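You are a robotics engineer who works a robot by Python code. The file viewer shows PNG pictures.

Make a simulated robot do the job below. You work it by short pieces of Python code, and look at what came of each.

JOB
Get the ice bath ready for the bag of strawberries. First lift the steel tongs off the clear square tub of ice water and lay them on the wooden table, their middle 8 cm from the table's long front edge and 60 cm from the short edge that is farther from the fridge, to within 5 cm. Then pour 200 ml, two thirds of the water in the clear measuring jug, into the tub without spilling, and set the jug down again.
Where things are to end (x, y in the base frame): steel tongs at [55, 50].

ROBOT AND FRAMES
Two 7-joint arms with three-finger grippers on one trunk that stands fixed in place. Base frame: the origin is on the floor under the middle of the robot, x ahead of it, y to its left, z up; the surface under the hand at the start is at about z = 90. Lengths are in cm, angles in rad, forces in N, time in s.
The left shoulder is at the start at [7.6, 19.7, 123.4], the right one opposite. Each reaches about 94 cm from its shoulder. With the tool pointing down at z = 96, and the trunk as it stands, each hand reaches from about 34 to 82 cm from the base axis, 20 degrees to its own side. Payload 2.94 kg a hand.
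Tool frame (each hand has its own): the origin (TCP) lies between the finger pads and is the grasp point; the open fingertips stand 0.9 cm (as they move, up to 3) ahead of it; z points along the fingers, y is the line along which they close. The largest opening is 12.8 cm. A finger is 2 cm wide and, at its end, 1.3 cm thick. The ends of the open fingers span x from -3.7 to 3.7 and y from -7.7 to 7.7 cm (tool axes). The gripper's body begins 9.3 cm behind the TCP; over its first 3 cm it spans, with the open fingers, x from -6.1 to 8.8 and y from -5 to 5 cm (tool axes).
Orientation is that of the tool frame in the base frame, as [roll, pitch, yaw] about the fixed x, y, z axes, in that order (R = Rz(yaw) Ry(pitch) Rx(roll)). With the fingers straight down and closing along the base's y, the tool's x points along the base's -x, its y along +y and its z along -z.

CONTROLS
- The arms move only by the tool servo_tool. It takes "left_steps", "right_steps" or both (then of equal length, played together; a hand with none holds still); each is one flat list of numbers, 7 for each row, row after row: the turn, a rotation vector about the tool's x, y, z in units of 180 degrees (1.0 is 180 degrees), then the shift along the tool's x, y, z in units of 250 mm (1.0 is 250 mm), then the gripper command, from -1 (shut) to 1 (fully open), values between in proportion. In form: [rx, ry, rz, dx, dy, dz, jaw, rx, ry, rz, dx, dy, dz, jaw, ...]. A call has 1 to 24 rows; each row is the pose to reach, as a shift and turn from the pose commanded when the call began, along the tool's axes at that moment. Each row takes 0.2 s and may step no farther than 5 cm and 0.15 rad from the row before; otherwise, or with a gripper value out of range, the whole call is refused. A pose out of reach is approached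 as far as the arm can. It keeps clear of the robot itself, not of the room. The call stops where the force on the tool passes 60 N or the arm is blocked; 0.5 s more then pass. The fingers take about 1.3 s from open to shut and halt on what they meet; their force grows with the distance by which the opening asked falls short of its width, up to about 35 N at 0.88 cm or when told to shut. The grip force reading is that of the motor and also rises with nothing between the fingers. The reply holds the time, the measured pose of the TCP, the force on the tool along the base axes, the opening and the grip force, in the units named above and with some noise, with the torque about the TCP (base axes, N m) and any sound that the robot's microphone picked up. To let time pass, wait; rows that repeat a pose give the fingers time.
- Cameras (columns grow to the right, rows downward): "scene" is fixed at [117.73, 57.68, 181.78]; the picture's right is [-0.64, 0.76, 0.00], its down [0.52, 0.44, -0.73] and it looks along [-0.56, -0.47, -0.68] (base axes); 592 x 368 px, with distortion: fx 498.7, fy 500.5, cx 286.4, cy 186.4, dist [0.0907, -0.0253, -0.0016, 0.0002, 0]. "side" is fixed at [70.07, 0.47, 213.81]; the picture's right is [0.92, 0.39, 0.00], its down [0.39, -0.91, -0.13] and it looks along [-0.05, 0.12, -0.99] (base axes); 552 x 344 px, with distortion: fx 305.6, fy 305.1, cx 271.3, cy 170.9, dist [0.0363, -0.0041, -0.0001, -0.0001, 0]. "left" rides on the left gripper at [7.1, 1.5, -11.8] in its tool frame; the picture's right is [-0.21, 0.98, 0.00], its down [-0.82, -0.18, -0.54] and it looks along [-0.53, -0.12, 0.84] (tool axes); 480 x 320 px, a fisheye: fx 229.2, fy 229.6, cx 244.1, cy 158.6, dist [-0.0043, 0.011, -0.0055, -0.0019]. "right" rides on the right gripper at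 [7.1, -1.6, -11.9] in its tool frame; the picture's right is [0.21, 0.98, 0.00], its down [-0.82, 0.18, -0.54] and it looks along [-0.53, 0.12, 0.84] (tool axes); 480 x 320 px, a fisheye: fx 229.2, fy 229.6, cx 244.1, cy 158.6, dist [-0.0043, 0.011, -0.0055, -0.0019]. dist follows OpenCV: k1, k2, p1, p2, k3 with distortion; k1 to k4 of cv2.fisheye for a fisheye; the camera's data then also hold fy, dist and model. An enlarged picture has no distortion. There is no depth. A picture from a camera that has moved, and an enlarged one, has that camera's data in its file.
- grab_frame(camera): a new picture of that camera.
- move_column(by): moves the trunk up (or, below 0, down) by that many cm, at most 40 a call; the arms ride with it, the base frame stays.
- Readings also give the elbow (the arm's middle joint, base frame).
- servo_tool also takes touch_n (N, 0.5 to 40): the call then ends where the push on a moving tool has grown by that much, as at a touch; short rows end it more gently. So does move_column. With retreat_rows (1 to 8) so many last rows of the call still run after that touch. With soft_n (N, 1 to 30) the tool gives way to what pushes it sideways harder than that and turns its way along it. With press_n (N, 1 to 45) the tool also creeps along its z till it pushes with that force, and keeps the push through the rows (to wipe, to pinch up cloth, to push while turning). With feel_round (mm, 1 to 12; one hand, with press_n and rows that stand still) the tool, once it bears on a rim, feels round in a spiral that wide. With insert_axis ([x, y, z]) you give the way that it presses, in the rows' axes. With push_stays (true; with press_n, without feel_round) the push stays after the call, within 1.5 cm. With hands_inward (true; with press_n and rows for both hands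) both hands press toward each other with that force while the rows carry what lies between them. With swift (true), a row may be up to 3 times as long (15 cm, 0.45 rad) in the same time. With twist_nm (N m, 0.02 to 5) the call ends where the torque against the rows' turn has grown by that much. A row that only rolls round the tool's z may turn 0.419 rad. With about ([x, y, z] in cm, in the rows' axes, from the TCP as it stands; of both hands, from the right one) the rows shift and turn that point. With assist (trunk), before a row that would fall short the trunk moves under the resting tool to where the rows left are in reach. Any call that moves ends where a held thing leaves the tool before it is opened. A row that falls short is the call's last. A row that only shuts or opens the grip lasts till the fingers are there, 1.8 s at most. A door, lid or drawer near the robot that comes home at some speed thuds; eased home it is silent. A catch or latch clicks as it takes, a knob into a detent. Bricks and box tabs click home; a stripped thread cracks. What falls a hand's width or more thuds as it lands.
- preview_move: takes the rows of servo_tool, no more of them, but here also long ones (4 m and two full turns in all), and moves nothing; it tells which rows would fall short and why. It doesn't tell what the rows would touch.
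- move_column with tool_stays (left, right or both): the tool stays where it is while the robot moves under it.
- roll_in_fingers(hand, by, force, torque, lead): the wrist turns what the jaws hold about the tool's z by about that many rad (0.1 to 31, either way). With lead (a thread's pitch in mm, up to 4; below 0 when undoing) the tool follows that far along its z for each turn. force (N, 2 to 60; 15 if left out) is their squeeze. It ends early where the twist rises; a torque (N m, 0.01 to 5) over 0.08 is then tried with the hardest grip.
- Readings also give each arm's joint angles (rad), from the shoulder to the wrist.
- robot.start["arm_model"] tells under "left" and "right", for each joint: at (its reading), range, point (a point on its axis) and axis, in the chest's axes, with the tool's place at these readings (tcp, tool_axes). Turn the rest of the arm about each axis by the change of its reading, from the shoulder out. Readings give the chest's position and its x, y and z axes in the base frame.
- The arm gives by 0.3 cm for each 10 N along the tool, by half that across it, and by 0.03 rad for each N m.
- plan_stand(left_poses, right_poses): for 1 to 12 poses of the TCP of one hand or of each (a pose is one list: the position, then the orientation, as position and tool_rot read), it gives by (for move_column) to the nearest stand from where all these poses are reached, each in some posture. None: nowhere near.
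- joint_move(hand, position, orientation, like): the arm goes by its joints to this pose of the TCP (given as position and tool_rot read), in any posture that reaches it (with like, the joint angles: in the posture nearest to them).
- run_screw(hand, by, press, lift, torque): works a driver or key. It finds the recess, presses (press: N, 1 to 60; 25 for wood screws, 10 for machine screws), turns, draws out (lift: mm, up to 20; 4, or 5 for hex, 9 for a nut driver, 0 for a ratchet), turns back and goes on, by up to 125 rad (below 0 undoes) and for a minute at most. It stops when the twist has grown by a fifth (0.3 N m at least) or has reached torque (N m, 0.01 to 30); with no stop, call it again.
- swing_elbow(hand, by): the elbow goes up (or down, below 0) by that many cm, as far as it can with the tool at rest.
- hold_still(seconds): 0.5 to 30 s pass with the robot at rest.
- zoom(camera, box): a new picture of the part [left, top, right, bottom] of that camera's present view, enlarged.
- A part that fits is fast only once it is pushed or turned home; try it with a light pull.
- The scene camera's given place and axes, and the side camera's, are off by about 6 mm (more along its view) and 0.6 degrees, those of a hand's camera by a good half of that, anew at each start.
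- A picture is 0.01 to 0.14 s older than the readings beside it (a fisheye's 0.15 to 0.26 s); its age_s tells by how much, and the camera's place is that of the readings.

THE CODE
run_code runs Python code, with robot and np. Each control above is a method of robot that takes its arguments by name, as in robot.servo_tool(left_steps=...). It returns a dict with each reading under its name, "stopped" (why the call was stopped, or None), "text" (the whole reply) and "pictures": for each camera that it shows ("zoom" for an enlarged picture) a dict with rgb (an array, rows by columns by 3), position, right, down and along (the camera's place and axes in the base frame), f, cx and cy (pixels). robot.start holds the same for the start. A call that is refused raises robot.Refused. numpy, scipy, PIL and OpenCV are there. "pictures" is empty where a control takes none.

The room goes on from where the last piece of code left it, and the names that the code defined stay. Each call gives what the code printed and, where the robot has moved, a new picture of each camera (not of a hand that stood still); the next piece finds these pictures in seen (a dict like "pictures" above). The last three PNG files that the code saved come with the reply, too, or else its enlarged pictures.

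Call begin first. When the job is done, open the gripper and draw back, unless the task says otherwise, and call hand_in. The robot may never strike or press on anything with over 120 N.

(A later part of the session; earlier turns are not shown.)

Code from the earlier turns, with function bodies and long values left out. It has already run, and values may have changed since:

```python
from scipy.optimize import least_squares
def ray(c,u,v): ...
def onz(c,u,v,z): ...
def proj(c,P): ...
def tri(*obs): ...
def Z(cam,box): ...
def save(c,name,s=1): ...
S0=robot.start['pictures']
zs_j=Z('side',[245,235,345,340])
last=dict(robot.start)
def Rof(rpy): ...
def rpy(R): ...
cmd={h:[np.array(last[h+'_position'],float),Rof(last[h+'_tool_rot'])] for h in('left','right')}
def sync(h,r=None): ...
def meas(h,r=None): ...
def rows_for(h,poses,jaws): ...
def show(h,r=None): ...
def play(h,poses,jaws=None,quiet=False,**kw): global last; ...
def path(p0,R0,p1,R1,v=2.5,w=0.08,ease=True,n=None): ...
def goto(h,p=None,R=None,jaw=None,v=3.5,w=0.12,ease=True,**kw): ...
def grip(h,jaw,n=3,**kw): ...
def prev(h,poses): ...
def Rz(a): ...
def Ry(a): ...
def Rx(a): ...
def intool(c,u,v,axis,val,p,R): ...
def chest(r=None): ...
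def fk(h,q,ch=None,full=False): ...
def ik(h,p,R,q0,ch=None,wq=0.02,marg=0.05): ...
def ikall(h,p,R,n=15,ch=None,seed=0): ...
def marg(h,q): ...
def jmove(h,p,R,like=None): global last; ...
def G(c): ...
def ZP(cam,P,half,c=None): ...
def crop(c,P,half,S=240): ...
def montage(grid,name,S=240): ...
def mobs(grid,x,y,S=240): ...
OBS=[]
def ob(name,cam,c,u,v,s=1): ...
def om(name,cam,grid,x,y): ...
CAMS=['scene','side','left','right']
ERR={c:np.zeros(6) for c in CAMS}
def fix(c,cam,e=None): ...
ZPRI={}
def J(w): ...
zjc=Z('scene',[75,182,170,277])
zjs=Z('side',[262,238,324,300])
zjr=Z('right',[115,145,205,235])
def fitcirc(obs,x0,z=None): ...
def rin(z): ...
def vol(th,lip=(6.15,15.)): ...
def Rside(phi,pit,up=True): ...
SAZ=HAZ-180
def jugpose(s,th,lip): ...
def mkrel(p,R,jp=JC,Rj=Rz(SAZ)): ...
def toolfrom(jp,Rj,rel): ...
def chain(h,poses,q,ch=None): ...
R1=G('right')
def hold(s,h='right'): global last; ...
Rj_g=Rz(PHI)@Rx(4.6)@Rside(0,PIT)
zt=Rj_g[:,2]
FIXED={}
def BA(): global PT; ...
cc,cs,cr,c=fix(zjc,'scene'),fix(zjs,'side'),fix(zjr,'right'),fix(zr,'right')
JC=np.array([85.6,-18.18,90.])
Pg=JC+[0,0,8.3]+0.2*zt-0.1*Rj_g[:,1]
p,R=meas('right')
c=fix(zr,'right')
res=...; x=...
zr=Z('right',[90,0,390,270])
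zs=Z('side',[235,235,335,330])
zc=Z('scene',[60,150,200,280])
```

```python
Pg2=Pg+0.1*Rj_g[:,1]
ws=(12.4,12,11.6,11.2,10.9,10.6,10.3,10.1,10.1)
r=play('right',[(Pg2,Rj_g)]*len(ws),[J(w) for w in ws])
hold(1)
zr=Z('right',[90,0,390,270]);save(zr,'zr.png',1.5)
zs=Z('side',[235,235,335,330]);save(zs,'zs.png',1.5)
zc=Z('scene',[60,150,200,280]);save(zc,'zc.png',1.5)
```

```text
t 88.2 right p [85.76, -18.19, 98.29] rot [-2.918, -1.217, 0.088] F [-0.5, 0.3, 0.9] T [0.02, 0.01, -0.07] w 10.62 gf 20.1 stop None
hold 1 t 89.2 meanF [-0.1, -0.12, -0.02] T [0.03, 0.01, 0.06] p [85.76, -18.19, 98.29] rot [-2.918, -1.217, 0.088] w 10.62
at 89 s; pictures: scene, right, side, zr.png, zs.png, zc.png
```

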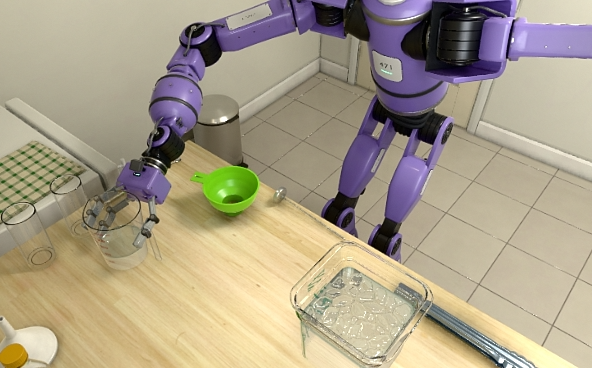

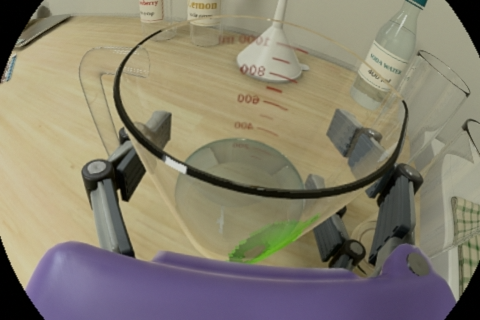

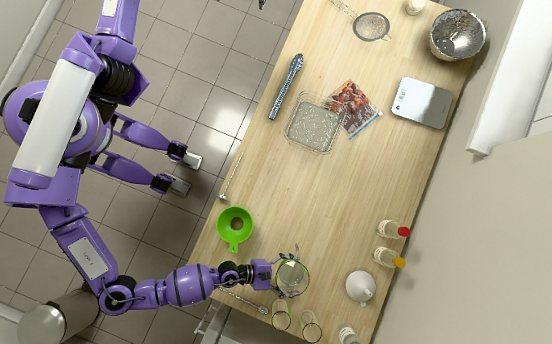

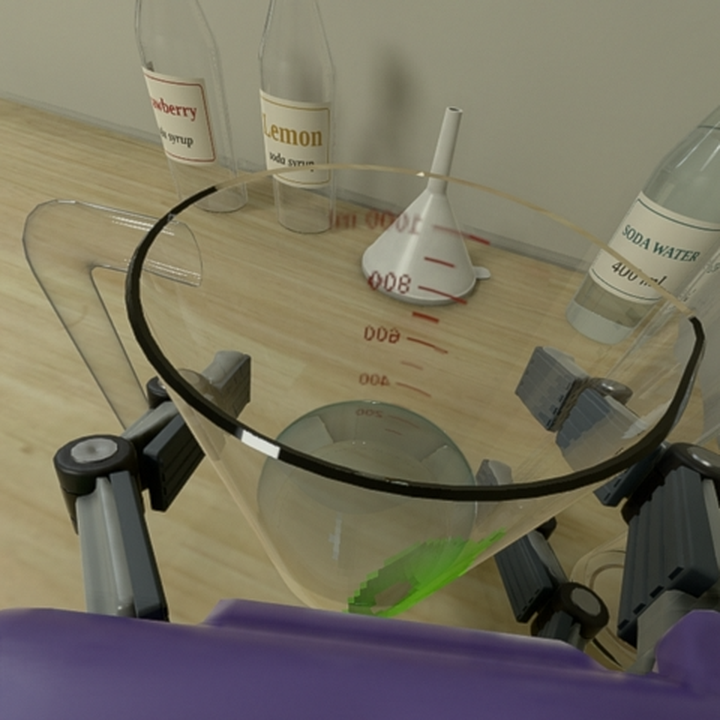

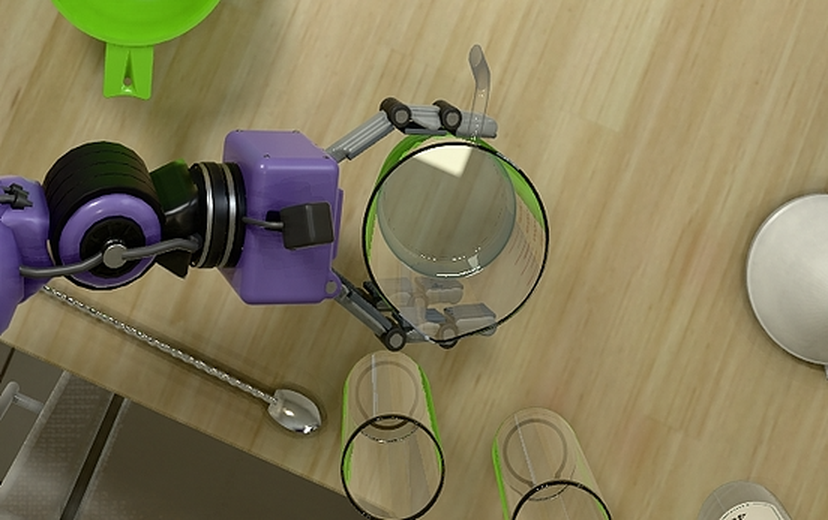

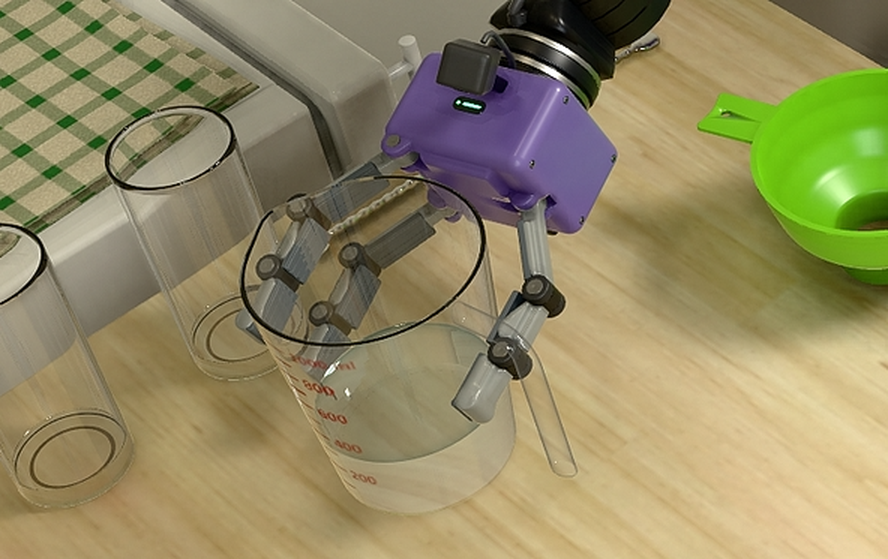

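```python
r=play('right',[(Pg2,Rj_g)]*3,[J(9.7)]*3)
pJG=meas('right');rel=mkrel(Pg2,Rj_g,JC,Rz(SAZ));print(rel)
zr_g=Z('right',[90,0,390,270])
r=goto('right',Pg2+[0,0,3],Rj_g,v=0.6)
hold(2);hold(10)
zr=Z('right',[90,0,390,270]);save(zr,'zr.png',1.5)
zc=Z('scene',[60,140,200,270]);save(zc,'zc.png',1.5)
```

```text
t 90.0 right p [85.75, -18.19, 98.29] rot [-2.923, -1.215, 0.094] F [0.1, -0.6, -0.7] T [-0.02, 0.01, 0.02] w 10.62 gf 34.4 stop None
(array([-0.02,  0.19,  8.23]), array([[ 0.04,  0.99, -0.12],
       [ 0.35,  0.1 ,  0.93],
       [ 0.94, -0.08, -0.34]]))
t 92.0 right p [85.62, -18.04, 101.08] rot [-2.922, -1.215, 0.088] F [0.5, 1.0, -4.8] T [-0.04, -0.04, 0.02] w 10.62 gf 34.3 stop None
hold 2 t 94.0 meanF [-0.08, -0.07, -4.63] T [0.01, -0.05, -0.02] p [85.62, -18.05, 101.08] rot [-2.917, -1.217, 0.089] w 10.62
hold 10 t 104.0 meanF [0.04, -0.02, -4.52] T [0.02, -0.04, -0.01] p [85.62, -18.05, 101.08] rot [-2.917, -1.217, 0.089] w 10.64
at 104 s; pictures: scene, right, side, zr.png, zc.png
```

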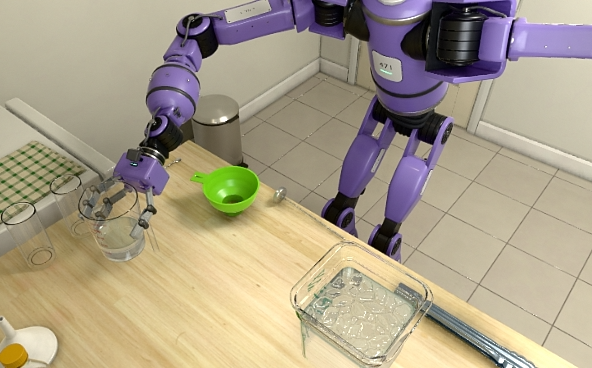

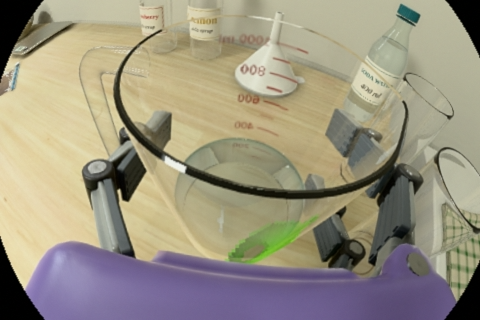

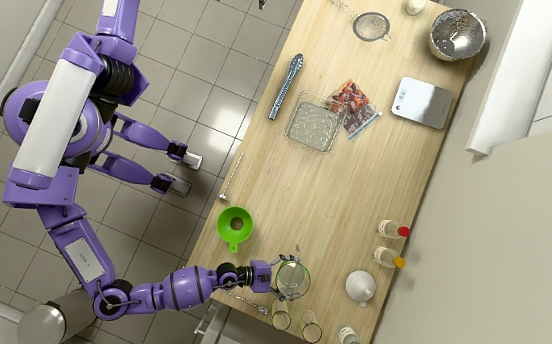

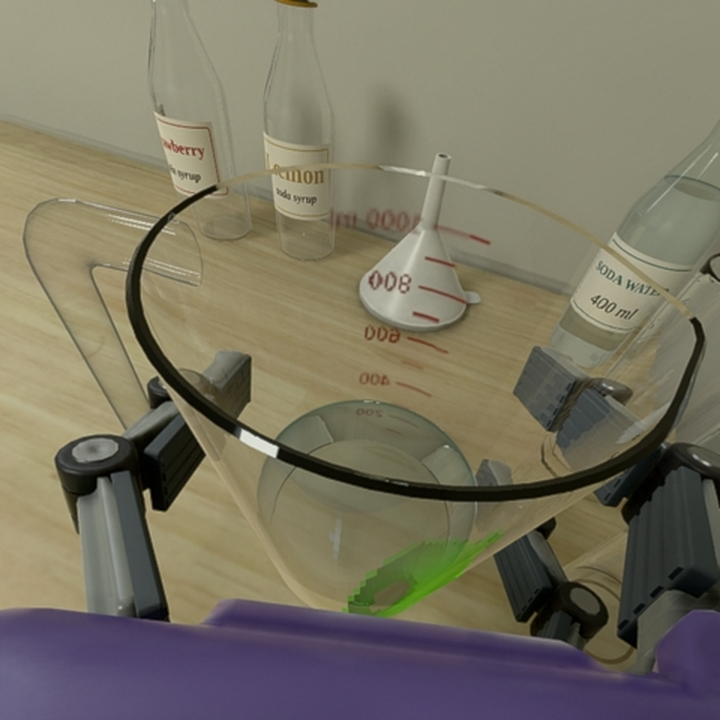

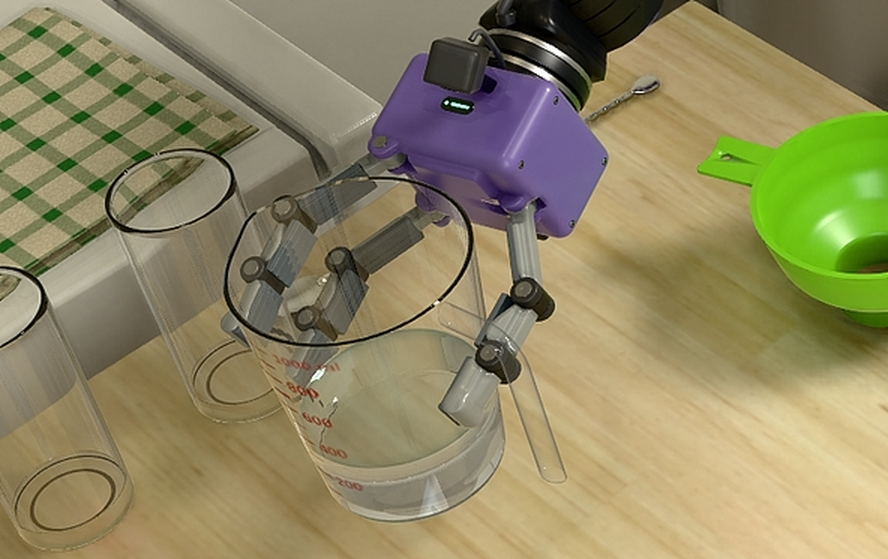

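```python
TUB=np.array([72.6,34.8,109.]);S=-55
# point clouds
a=np.radians(np.arange(0,360,10))
jug=np.array([[(4.6+1.2*z/15)*np.cos(t),(4.6+1.2*z/15)*np.sin(t),z] for t in a for z in np.arange(0,15.1,1)]+[[6.3,0,15]])
def box(x,y,z,n=6): return np.array([[i,j,k] for i in np.linspace(*x,n) for j in np.linspace(*y,n) for k in np.linspace(*z,n)])
hand=np.r_[box((-3.9,3.9),(5,7.5),(-6.5,2)),box((-3.9,3.9),(3,6.5),(-9.5,-6)),box((-1.2,1.2),(-7.5,-5),(-6.5,2)),box((-6.1,8.8),(-5,5),(-17,-9.3)),box((-6,6),(-6,6),(-30,-17))]
def cloud(jp,Rj):
    p,R=toolfrom(jp,Rj,rel);return np.r_[jp+jug@Rj.T,p+hand@R.T]
def lipz(th,xy,m=2.0):
    C=cloud(*jugpose(S,th,[xy[0],xy[1],0]));d=np.abs(C[:,:2]-TUB[:2]).max(1)
    k=(d<11);return 109+m-C[k,2].min()
LXY=TUB[:2]+0*np.array([np.cos(np.radians(S)),np.sin(np.radians(S))])
for th in(0,10,20,30,40,50,55,60,65,70,75): print(th,round(lipz(th,LXY),1))
def LZ(th): return float(np.interp(th,[0,10,20,30,40,50,60,70,80],[127,126.5,125.5,124,122.3,120.3,118.3,116.6,115.5]))
def pourpose(th): return toolfrom(*jugpose(S,th,[LXY[0],LXY[1],LZ(th)]),rel)
up=(Pg2+[0,0,23],Rj_g)
P=[(Pg2+[0,0,12],Rj_g),up]+path(*up,*pourpose(0),n=5,ease=False)+[pourpose(t) for t in(15,30,45,60,70,78)]
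prev('right',P)
print(pourpose(0)[0],pourpose(72)[0])
```

```text
0 126.0
10 125.5
20 124.5
30 123.2
40 121.4
50 119.4
55 118.3
60 117.5
65 116.6
70 115.7
75 115.0
every row is in reach
[ 69.15  40.05 120.23] [ 67.95  41.77 120.26]
at 104 s; pictures: scene, side
```

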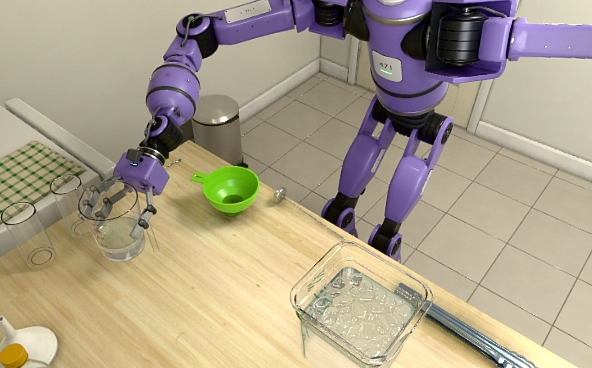

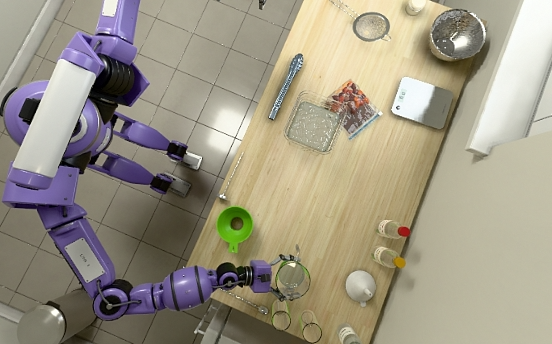

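```python
r=play('right',path(*cmd['right'],Pg2+[0,0,24],Rj_g,n=18))
p0,R0=pourpose(0)
mid=path(*cmd['right'],p0+[0,0,1.5],R0,n=2,ease=False)[0]
r=play('right',path(*cmd['right'],*mid,n=20))
r=play('right',path(*cmd['right'],p0+[0,0,1.5],R0,n=20))
print(r['right_joint angles'],r['right_elbow'])
hold(2);hold(15)
zc=Z('scene',[280,180,460,368]);save(zc,'zc.png',1.5)
zs=Z('side',[255,65,375,175]);save(zs,'zs.png',1.5)
```

```text
t 108.1 right p [85.76, -18.25, 122.3] rot [-2.917, -1.217, 0.089] F [0.1, -0.1, -5.2] T [-0.03, 0.02, -0.01] w 10.64 gf 33.5 stop None
t 112.5 right p [77.54, 10.97, 122.0] rot [-2.919, -1.215, 0.29] F [1.0, -0.2, -5.2] T [0.03, -0.01, -0.01] w 10.64 gf 34.5 stop None
t 116.7 right p [69.12, 40.18, 121.79] rot [-2.914, -1.212, 0.49] F [0.1, 0.5, -4.0] T [-0.02, -0.01, -0.01] w 10.64 gf 34.4 stop None
[2.173, 0.232, -1.365, 1.166, 0.67, -0.724, -1.876] [43.73, -7.29, 130.13]
hold 2 t 118.7 meanF [0.23, -0.17, -4.52] T [0.02, 0.03, -0.04] p [69.17, 40.19, 121.78] rot [-2.914, -1.212, 0.49] w 10.64
hold 15 t 133.7 meanF [0.01, 0.05, -4.53] T [0.0, -0.01, 0.01] p [69.29, 40.18, 121.74] rot [-2.914, -1.212, 0.49] w 10.64
at 134 s; pictures: scene, right, side, zc.png, zs.png
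```

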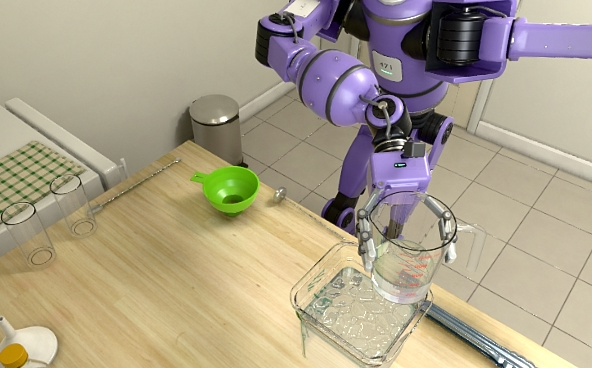

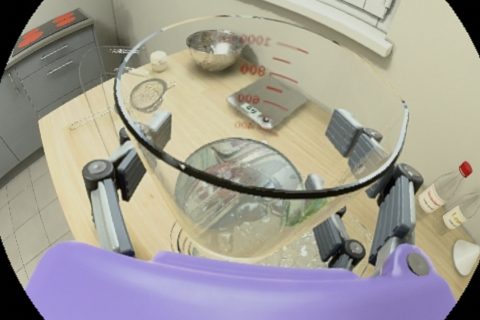

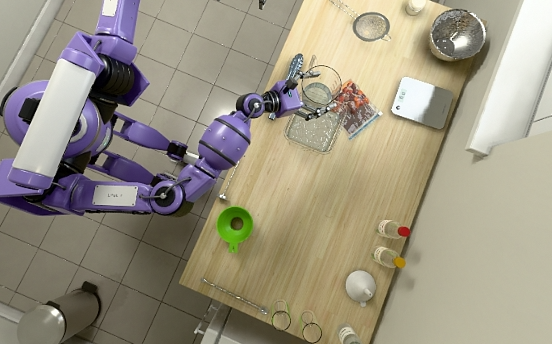

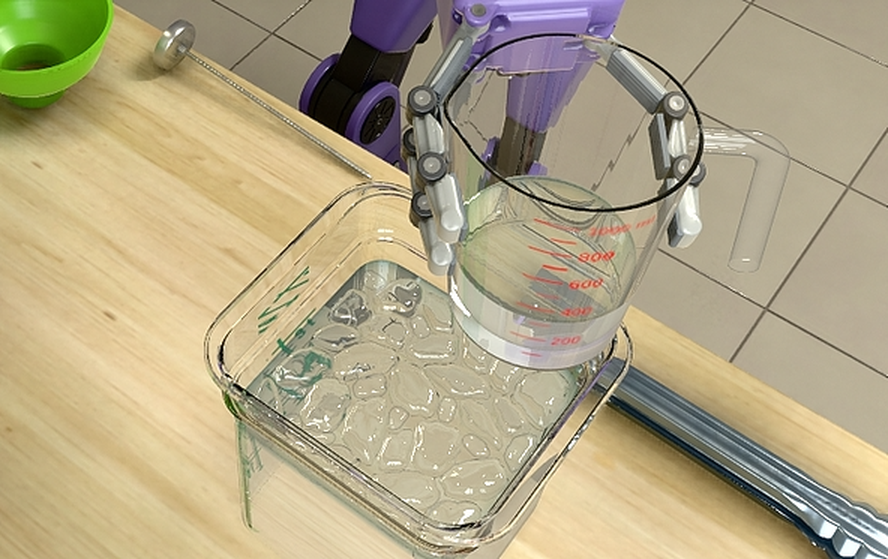

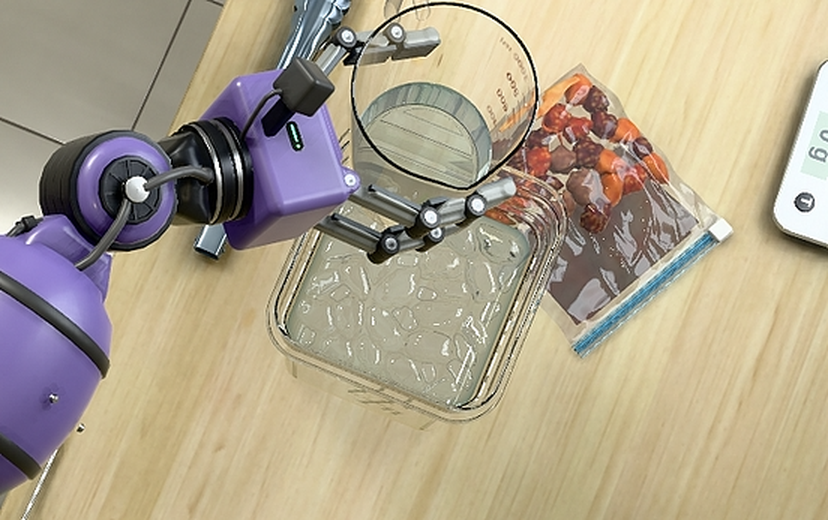

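```python
print('spout',tri((fix(zc,'scene'),443/1.5,105/1.5),(fix(zs,'side'),466/1.5,188/1.5)))
lev300=Z('scene',[372,255,442,310]);save(lev300,'lev300.png',1.5)
TH=0
def tilt(th,n,ease=True,**kw):
    global TH
    s=np.arange(1,n+1)/n
    if ease: s=s*s*(3-2*s)
    r=play('right',[pourpose(TH+(th-TH)*t) for t in s],**kw);TH=th;return r
r=play('right',path(*cmd['right'],*pourpose(0),n=4))
tilt(50,24)
print(last['right_joint angles'])
hold(2);hold(10)
zc=Z('scene',[280,200,460,368]);save(zc,'zc.png',1.5)
zs=Z('side',[255,65,375,175]);save(zs,'zs.png',1.5)
```

```text
spout (array([ 72.79,  34.35, 128.36]), [0.02, 0.02])
t 135.1 right p [69.1, 40.12, 120.15] rot [-2.914, -1.212, 0.49] F [-0.3, 0.0, -4.4] T [0.04, -0.05, -0.01] w 10.64 gf 34.2 stop None
t 141.0 right p [67.5, 42.47, 120.71] rot [-1.724, -0.609, -0.527] F [-0.6, -0.1, -4.5] T [-0.04, -0.06, 0.0] w 10.64 gf 34.6 stop None
[1.817, 0.15, -0.986, 1.194, 0.37, -0.511, -1.351]
hold 2 t 143.0 meanF [0.01, -0.2, -4.55] T [-0.07, -0.07, 0.01] p [67.49, 42.49, 120.71] rot [-1.723, -0.609, -0.525] w 10.64
hold 10 t 153.0 meanF [-0.02, 0.03, -4.64] T [-0.08, -0.08, 0.0] p [67.49, 42.48, 120.71] rot [-1.724, -0.609, -0.525] w 10.64
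at 153 s; pictures: scene, right, side, lev300.png, zc.png, zs.png
```

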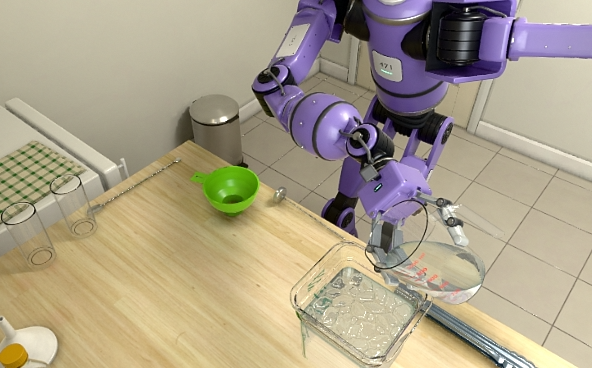

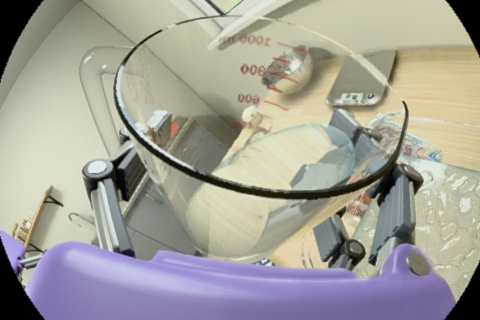

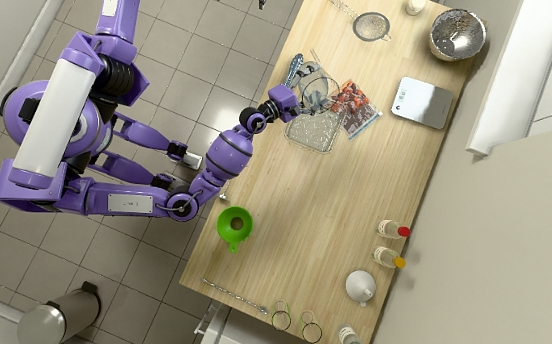

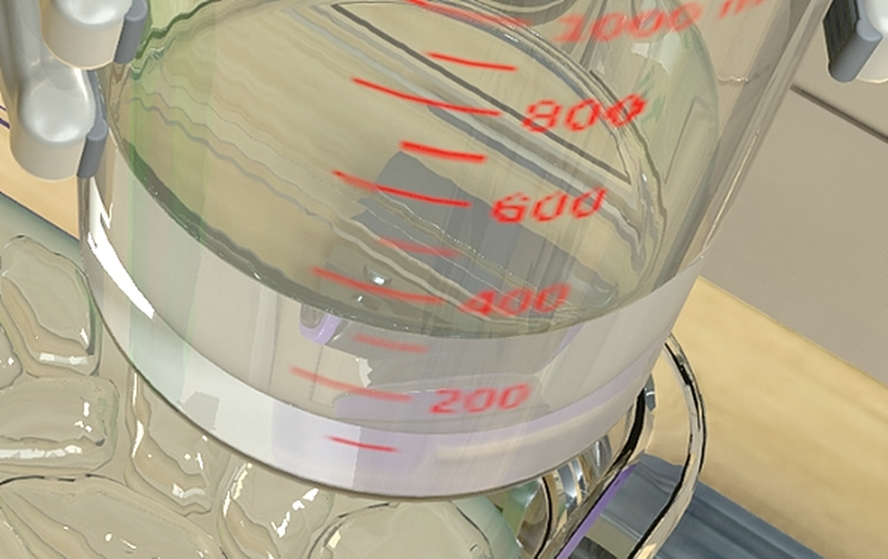

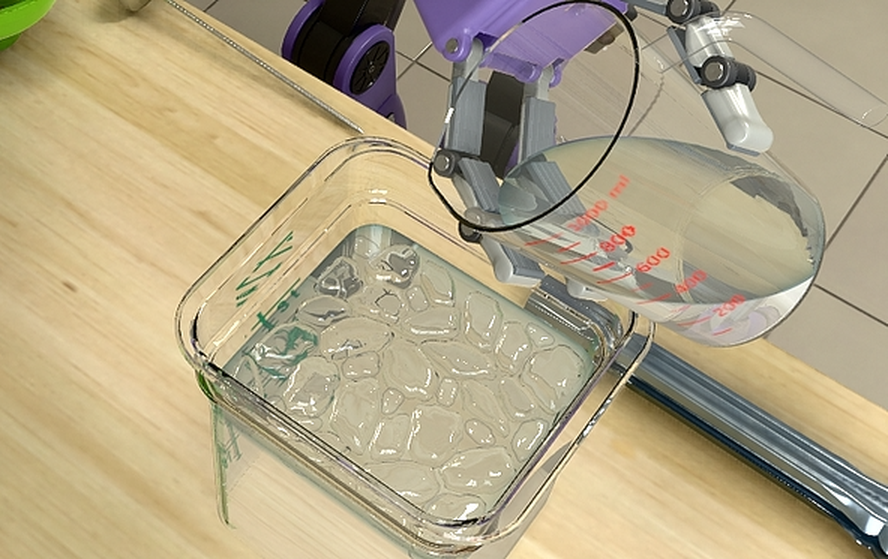

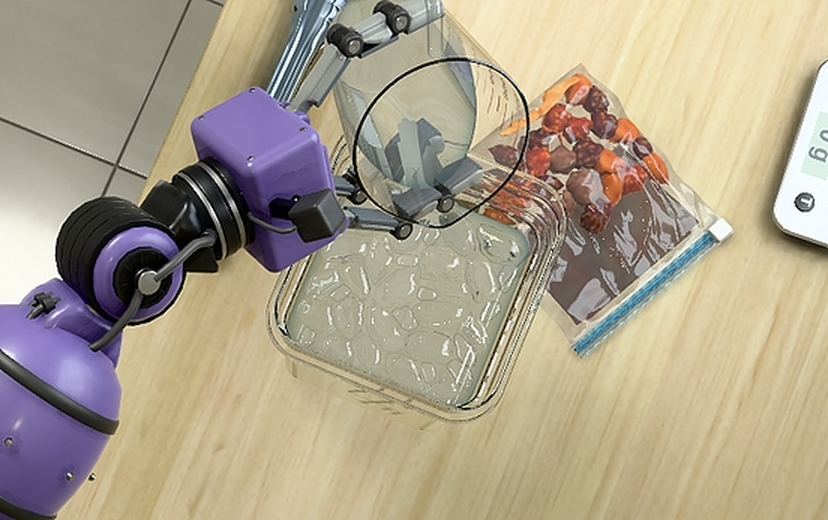

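```python
tilt(57,10)
hold(1)
tilt(67,14,ease=False)
za=Z('scene',[310,230,440,350]);tA=last['time_s']
hold(0.5)
zb=Z('side',[280,85,350,155])
hold(0.5)
tilt(59,5)
hold(2);hold(15)
save(za,'za.png',1.5);save(zb,'zb.png',1.5)
zc=Z('scene',[280,200,500,368]);save(zc,'zc.png',1.5)
```

```text
t 155.5 right p [67.64, 42.38, 120.49] rot [-1.67, -0.495, -0.552] F [0.8, -0.1, -4.6] T [-0.09, -0.01, 0.04] w 10.64 gf 34.5 stop None
hold 1 t 156.5 meanF [0.04, 0.17, -4.55] T [-0.09, -0.06, 0.02] p [67.61, 42.34, 120.47] rot [-1.672, -0.495, -0.555] w 10.64
t 159.5 right p [67.91, 42.07, 120.23] rot [-1.597, -0.334, -0.582] F [0.8, -0.9, -4.5] T [-0.06, -0.04, -0.02] w 10.64 gf 34.5 stop None
hold 0.5 t 160.1 meanF [-0.19, 0.46, -4.12] T [-0.02, -0.03, 0.03] p [67.92, 42.08, 120.2] rot [-1.595, -0.334, -0.582] w 10.64
hold 0.5 t 160.7 meanF [0.04, 0.02, -4.05] T [-0.04, -0.09, -0.03] p [67.92, 42.07, 120.21] rot [-1.595, -0.334, -0.582] w 10.64
t 162.2 right p [67.6, 42.26, 120.38] rot [-1.65, -0.463, -0.564] F [0.1, -0.3, -3.1] T [-0.08, -0.03, -0.01] w 10.64 gf 34.1 stop None
hold 2 t 164.2 meanF [0.1, 0.07, -4.12] T [-0.07, -0.05, -0.01] p [67.56, 42.3, 120.38] rot [-1.649, -0.463, -0.564] w 10.64
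hold 15 t 179.2 meanF [0.0, -0.09, -3.94] T [-0.06, -0.04, 0.05] p [67.55, 42.3, 120.38] rot [-1.649, -0.463, -0.564] w 10.64
at 179 s; pictures: scene, right, side, za.png, zb.png, zc.png
```

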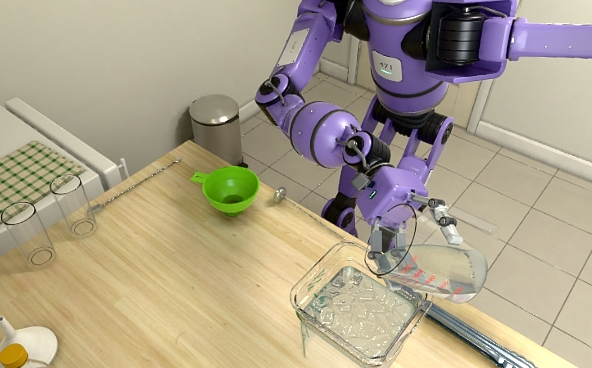

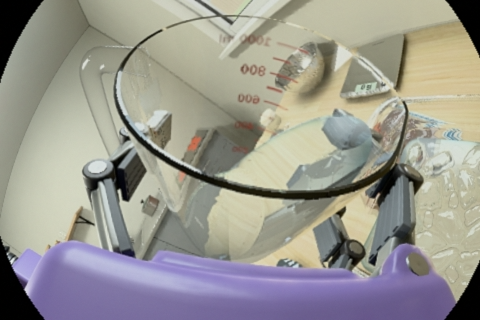

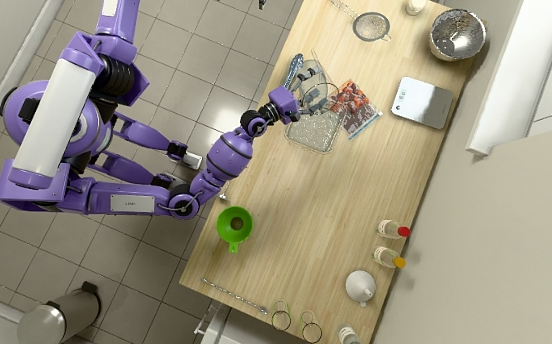

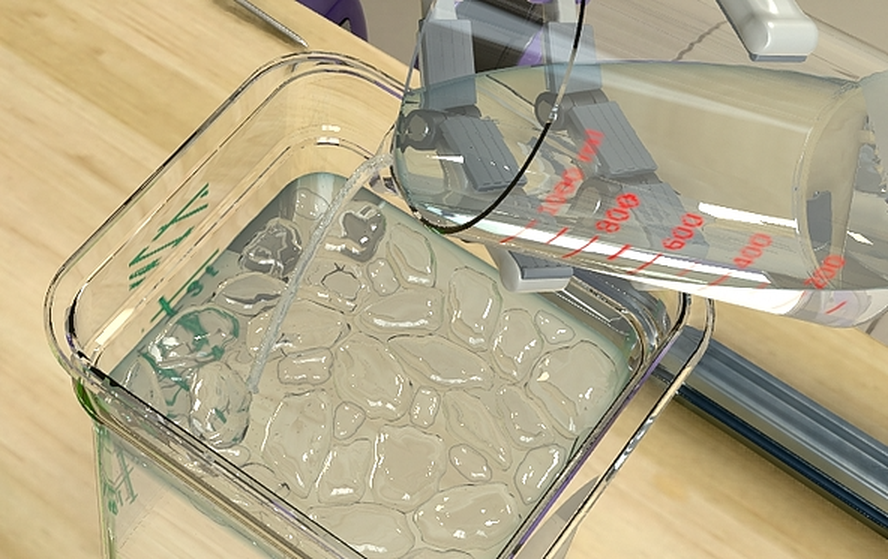

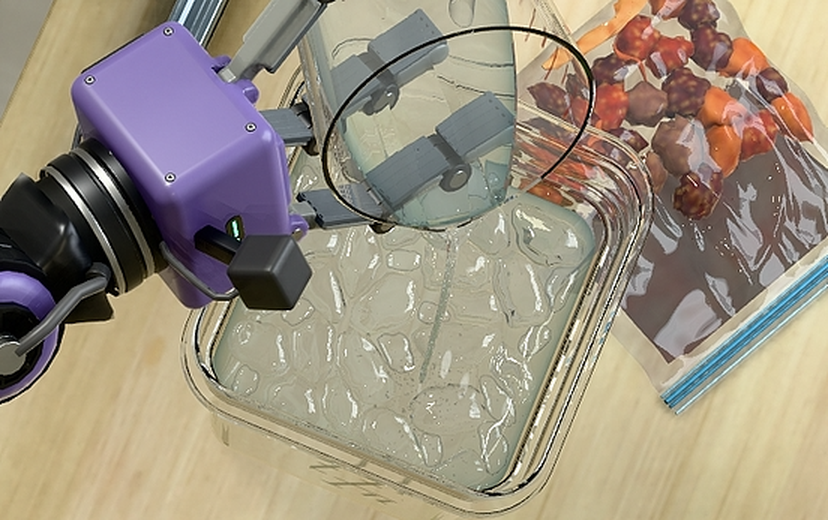

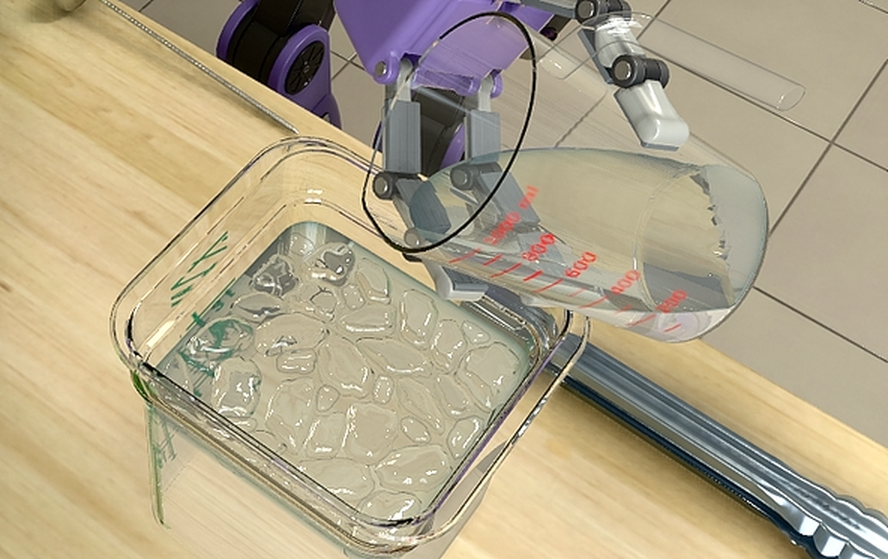

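```python
LXY=TUB[:2]-1.5*np.array([np.cos(np.radians(S)),np.sin(np.radians(S))])
print([(th,round(LZ(th)-lipz(th,LXY,0),1)) for th in(0,30,59,65,72,77)])
r=play('right',path(*cmd['right'],*pourpose(TH),n=8))
tilt(64,6)
tilt(72.5,20,ease=False)
za=Z('scene',[310,230,440,350])
hold(0.5);hold(0.5)
tilt(64,5)
hold(2);hold(20)
save(za,'za.png',1.5)
zc=Z('scene',[280,200,500,368]);save(zc,'zc.png',1.5)
```

```text
[(0, np.float64(3.0)), (30, np.float64(2.8)), (59, np.float64(2.8)), (65, np.float64(2.8)), (72, np.float64(3.0)), (77, np.float64(3.1))]
t 181.0 right p [66.72, 43.56, 120.39] rot [-1.649, -0.463, -0.566] F [-0.9, 0.1, -4.1] T [-0.08, -0.04, 0.01] w 10.64 gf 34.2 stop None
t 182.4 right p [66.84, 43.44, 120.36] rot [-1.616, -0.381, -0.578] F [0.3, 0.4, -3.0] T [-0.03, -0.09, 0.0] w 10.64 gf 33.8 stop None
t 186.8 right p [67.01, 42.95, 120.3] rot [-1.552, -0.241, -0.596] F [-0.6, -0.1, -3.5] T [-0.04, 0.01, -0.01] w 10.64 gf 34.5 stop None
hold 0.5 t 187.4 meanF [-0.12, -0.07, -3.26] T [-0.06, -0.01, 0.01] p [67.0, 42.94, 120.3] rot [-1.552, -0.243, -0.596] w 10.64
hold 0.5 t 187.9 meanF [-0.05, -0.01, -2.96] T [-0.02, -0.03, -0.03] p [67.0, 42.94, 120.3] rot [-1.552, -0.243, -0.596] w 10.64
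t 189.4 right p [66.79, 43.3, 120.19] rot [-1.617, -0.381, -0.571] F [-1.1, 0.6, -2.9] T [-0.05, -0.04, 0.0] w 10.64 gf 33.9 stop None
hold 2 t 191.4 meanF [0.0, 0.06, -3.11] T [-0.04, -0.05, 0.02] p [66.83, 43.33, 120.18] rot [-1.614, -0.379, -0.572] w 10.64
hold 20 t 211.4 meanF [-0.02, -0.02, -2.93] T [-0.03, -0.08, 0.02] p [66.83, 43.33, 120.18] rot [-1.614, -0.379, -0.572] w 10.64
at 211 s; pictures: scene, right, side, za.png, zc.png
```

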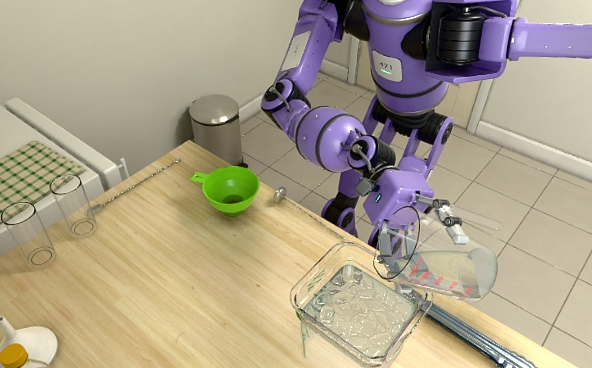

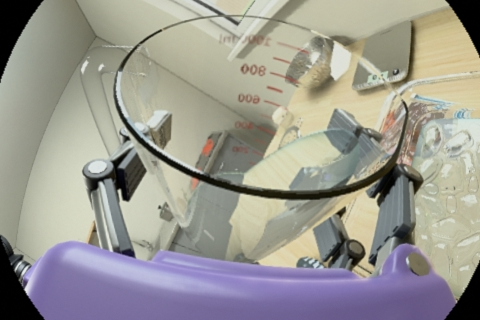

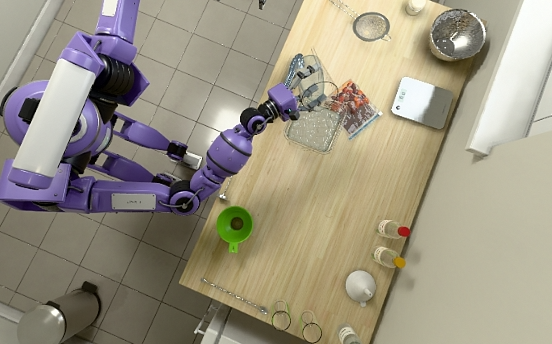

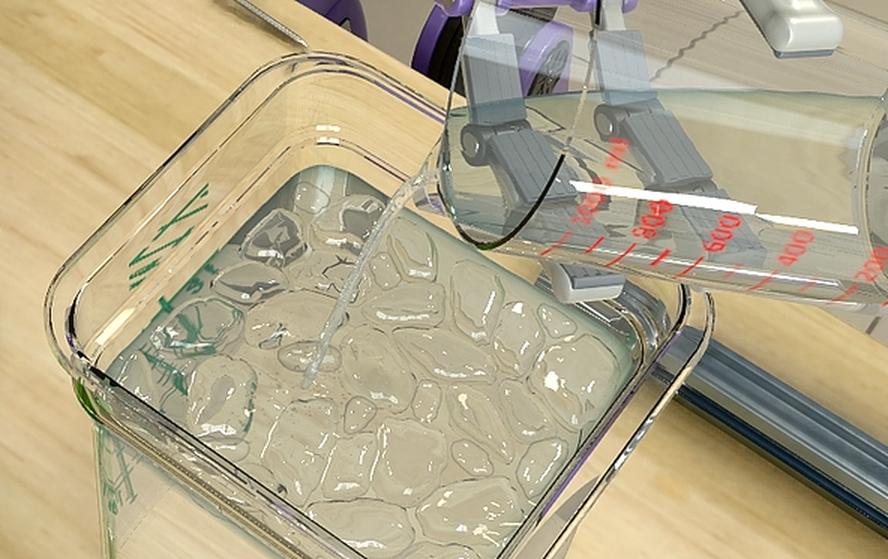

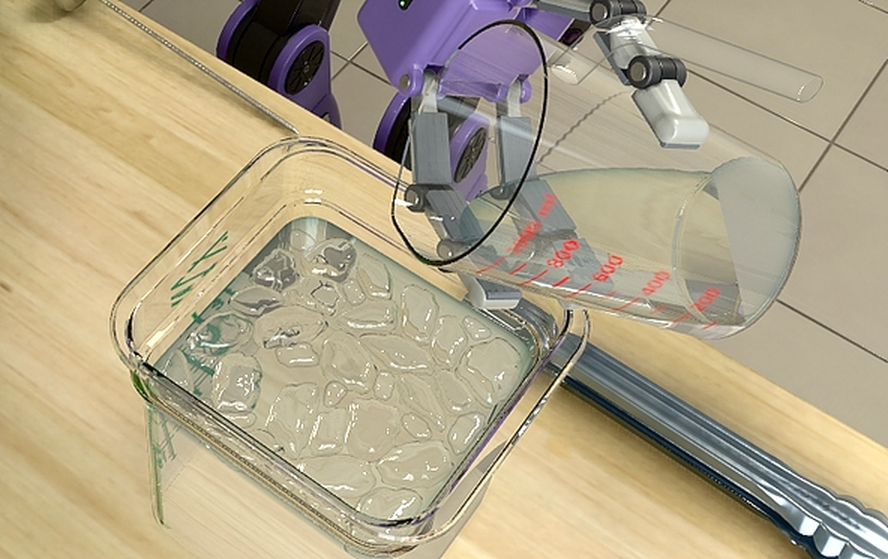

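```python
tilt(0,24)
levpose=(p0+[0,0,1.5],R0)
r=play('right',path(*cmd['right'],*levpose,n=8))
hold(3);hold(25)
lev2=Z('scene',[372,255,442,310]);save(lev2,'lev2.png',1.5)
zr=Z('right',[190,110,300,220]);save(zr,'zr.png',1.5)
```

```text
t 216.4 right p [68.31, 41.26, 120.25] rot [-2.905, -1.212, 0.489] F [-0.9, -0.7, -3.8] T [0.0, -0.01, 0.0] w 10.58 gf 33.6 stop None
t 218.4 right p [69.21, 39.97, 121.73] rot [-2.903, -1.212, 0.487] F [-0.1, 0.7, -2.1] T [0.0, 0.02, 0.04] w 10.58 gf 34.0 stop None
hold 3 t 221.4 meanF [-0.11, 0.0, -2.93] T [0.01, -0.01, 0.0] p [69.16, 39.93, 121.75] rot [-2.903, -1.212, 0.487] w 10.58
hold 25 t 246.4 meanF [-0.01, 0.04, -2.98] T [0.0, 0.01, -0.01] p [69.16, 39.93, 121.75] rot [-2.903, -1.212, 0.487] w 10.58
at 246 s; pictures: scene, right, side, lev2.png, zr.png
```

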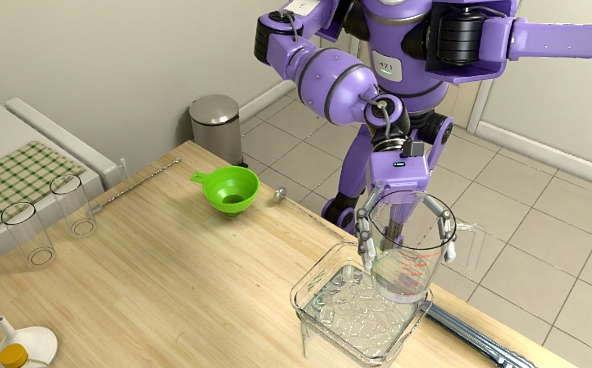

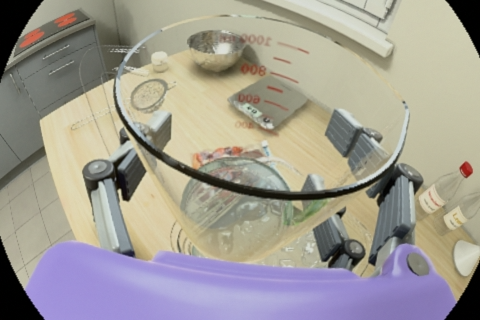

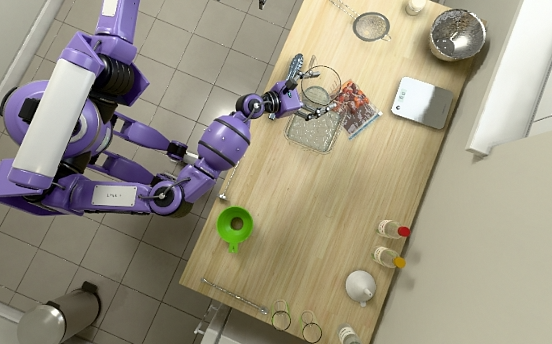

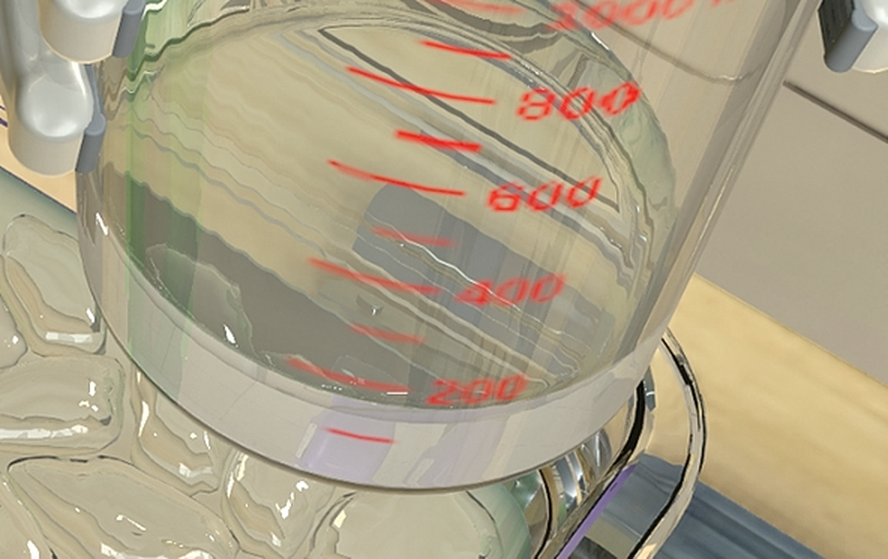

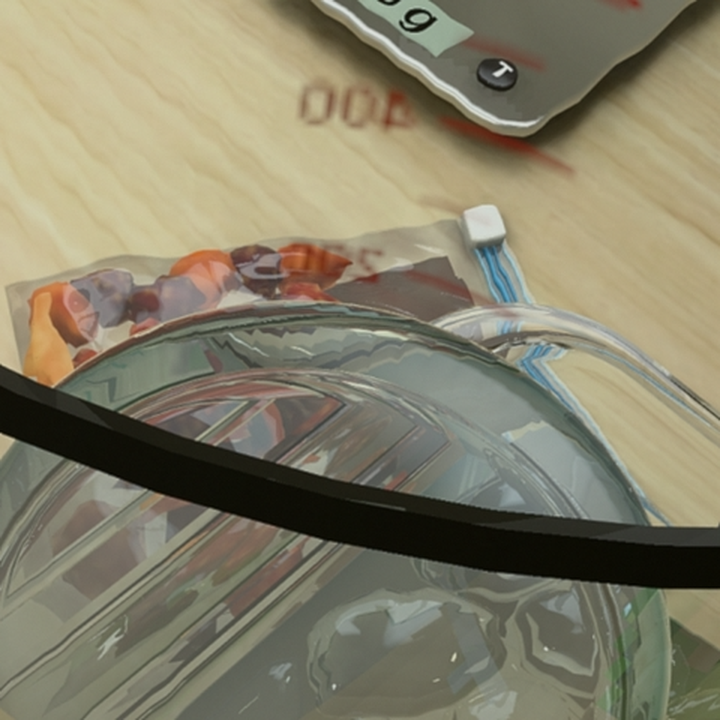

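```python
r=play('right',path(*cmd['right'],*pourpose(0),n=8))
TH=0
tilt(50,24);tilt(66.4,14);hold(1.5)
tilt(74.9,20,ease=False)
za=Z('scene',[310,230,440,350])
hold(0.5);hold(0.5)
tilt(66.4,5)
hold(2);hold(25)
save(za,'za.png',1.5)
```

```text
t 248.3 right p [68.27, 41.17, 120.35] rot [-2.903, -1.212, 0.487] F [0.2, 0.6, -3.6] T [0.01, -0.04, 0.01] w 10.58 gf 33.8 stop None
t 253.3 right p [66.57, 43.76, 120.93] rot [-1.723, -0.61, -0.524] F [-0.4, 0.4, -3.7] T [-0.07, -0.03, 0.01] w 10.58 gf 33.2 stop None
t 256.6 right p [66.94, 43.1, 120.45] rot [-1.6, -0.344, -0.578] F [-0.1, 0.7, -3.1] T [-0.03, -0.02, -0.01] w 10.58 gf 33.7 stop None
hold 1.5 t 258.1 meanF [0.12, -0.1, -3.11] T [-0.03, -0.05, -0.02] p [66.93, 43.12, 120.44] rot [-1.6, -0.344, -0.578] w 10.58
t 262.4 right p [67.3, 42.73, 120.51] rot [-1.543, -0.207, -0.594] F [0.2, 0.4, -2.9] T [-0.03, -0.03, 0.01] w 10.58 gf 33.7 stop None
hold 0.5 t 263.0 meanF [0.04, 0.22, -2.95] T [-0.05, -0.04, -0.01] p [67.3, 42.76, 120.5] rot [-1.543, -0.207, -0.594] w 10.58
hold 0.5 t 263.5 meanF [0.38, 0.03, -2.41] T [-0.03, -0.05, 0.01] p [67.29, 42.76, 120.5] rot [-1.543, -0.207, -0.594] w 10.58
t 264.8 right p [66.86, 43.33, 120.32] rot [-1.595, -0.341, -0.583] F [1.3, 0.5, -2.3] T [-0.01, -0.02, -0.01] w 10.58 gf 33.4 stop None
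hold 2 t 266.8 meanF [-0.15, 0.01, -2.81] T [0.0, -0.04, -0.02] p [66.82, 43.34, 120.32] rot [-1.595, -0.341, -0.583] w 10.58
hold 25 t 291.8 meanF [-0.02, 0.04, -2.61] T [-0.04, -0.06, -0.03] p [66.82, 43.34, 120.32] rot [-1.595, -0.341, -0.583] w 10.58
at 292 s; pictures: scene, right, side, za.png
```

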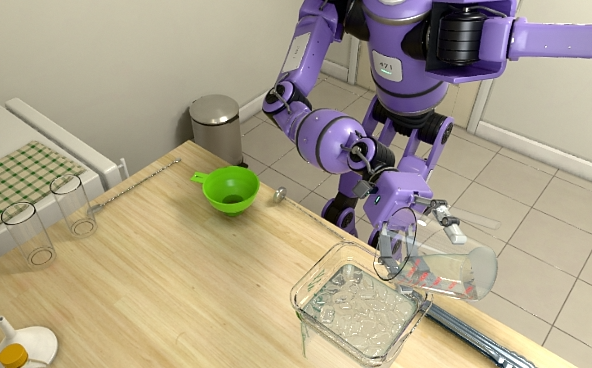

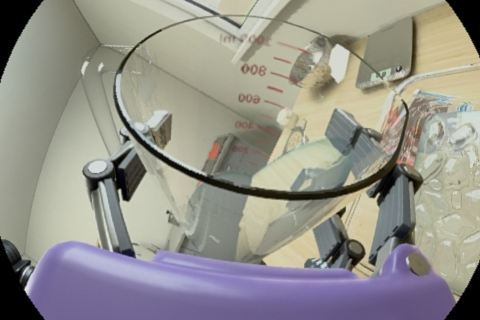

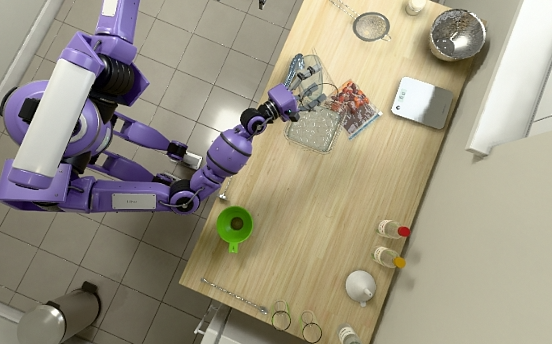

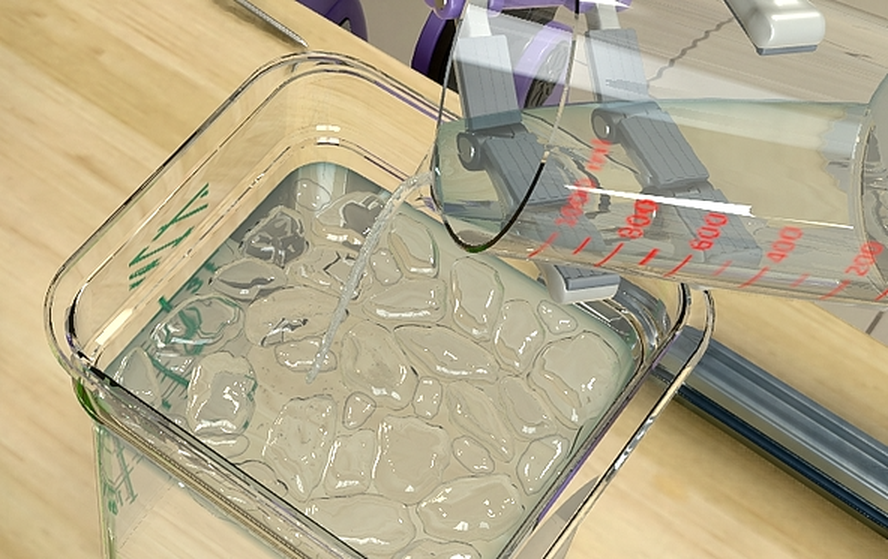

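```python
tilt(0,24)
r=play('right',path(*cmd['right'],*levpose,n=8))
hold(3);hold(25)
lev3=Z('scene',[372,255,442,310]);save(lev3,'lev3.png',1.5)
zr=Z('right',[90,0,390,270]);save(zr,'zr.png',1.5)
```

```text
t 296.8 right p [68.24, 41.23, 120.31] rot [-2.897, -1.214, 0.484] F [0.5, -0.4, -1.8] T [0.0, 0.01, -0.01] w 10.58 gf 33.6 stop None
t 298.8 right p [69.06, 40.06, 121.69] rot [-2.895, -1.214, 0.482] F [0.2, -0.1, -2.6] T [0.03, -0.01, 0.01] w 10.58 gf 33.5 stop None
hold 3 t 301.8 meanF [0.03, 0.07, -2.53] T [-0.02, -0.02, 0.01] p [69.07, 40.04, 121.72] rot [-2.895, -1.214, 0.482] w 10.58
hold 25 t 326.8 meanF [0.0, -0.01, -2.61] T [0.04, 0.0, 0.01] p [69.07, 40.04, 121.72] rot [-2.895, -1.214, 0.482] w 10.58
at 327 s; pictures: scene, right, side, lev3.png, zr.png
```

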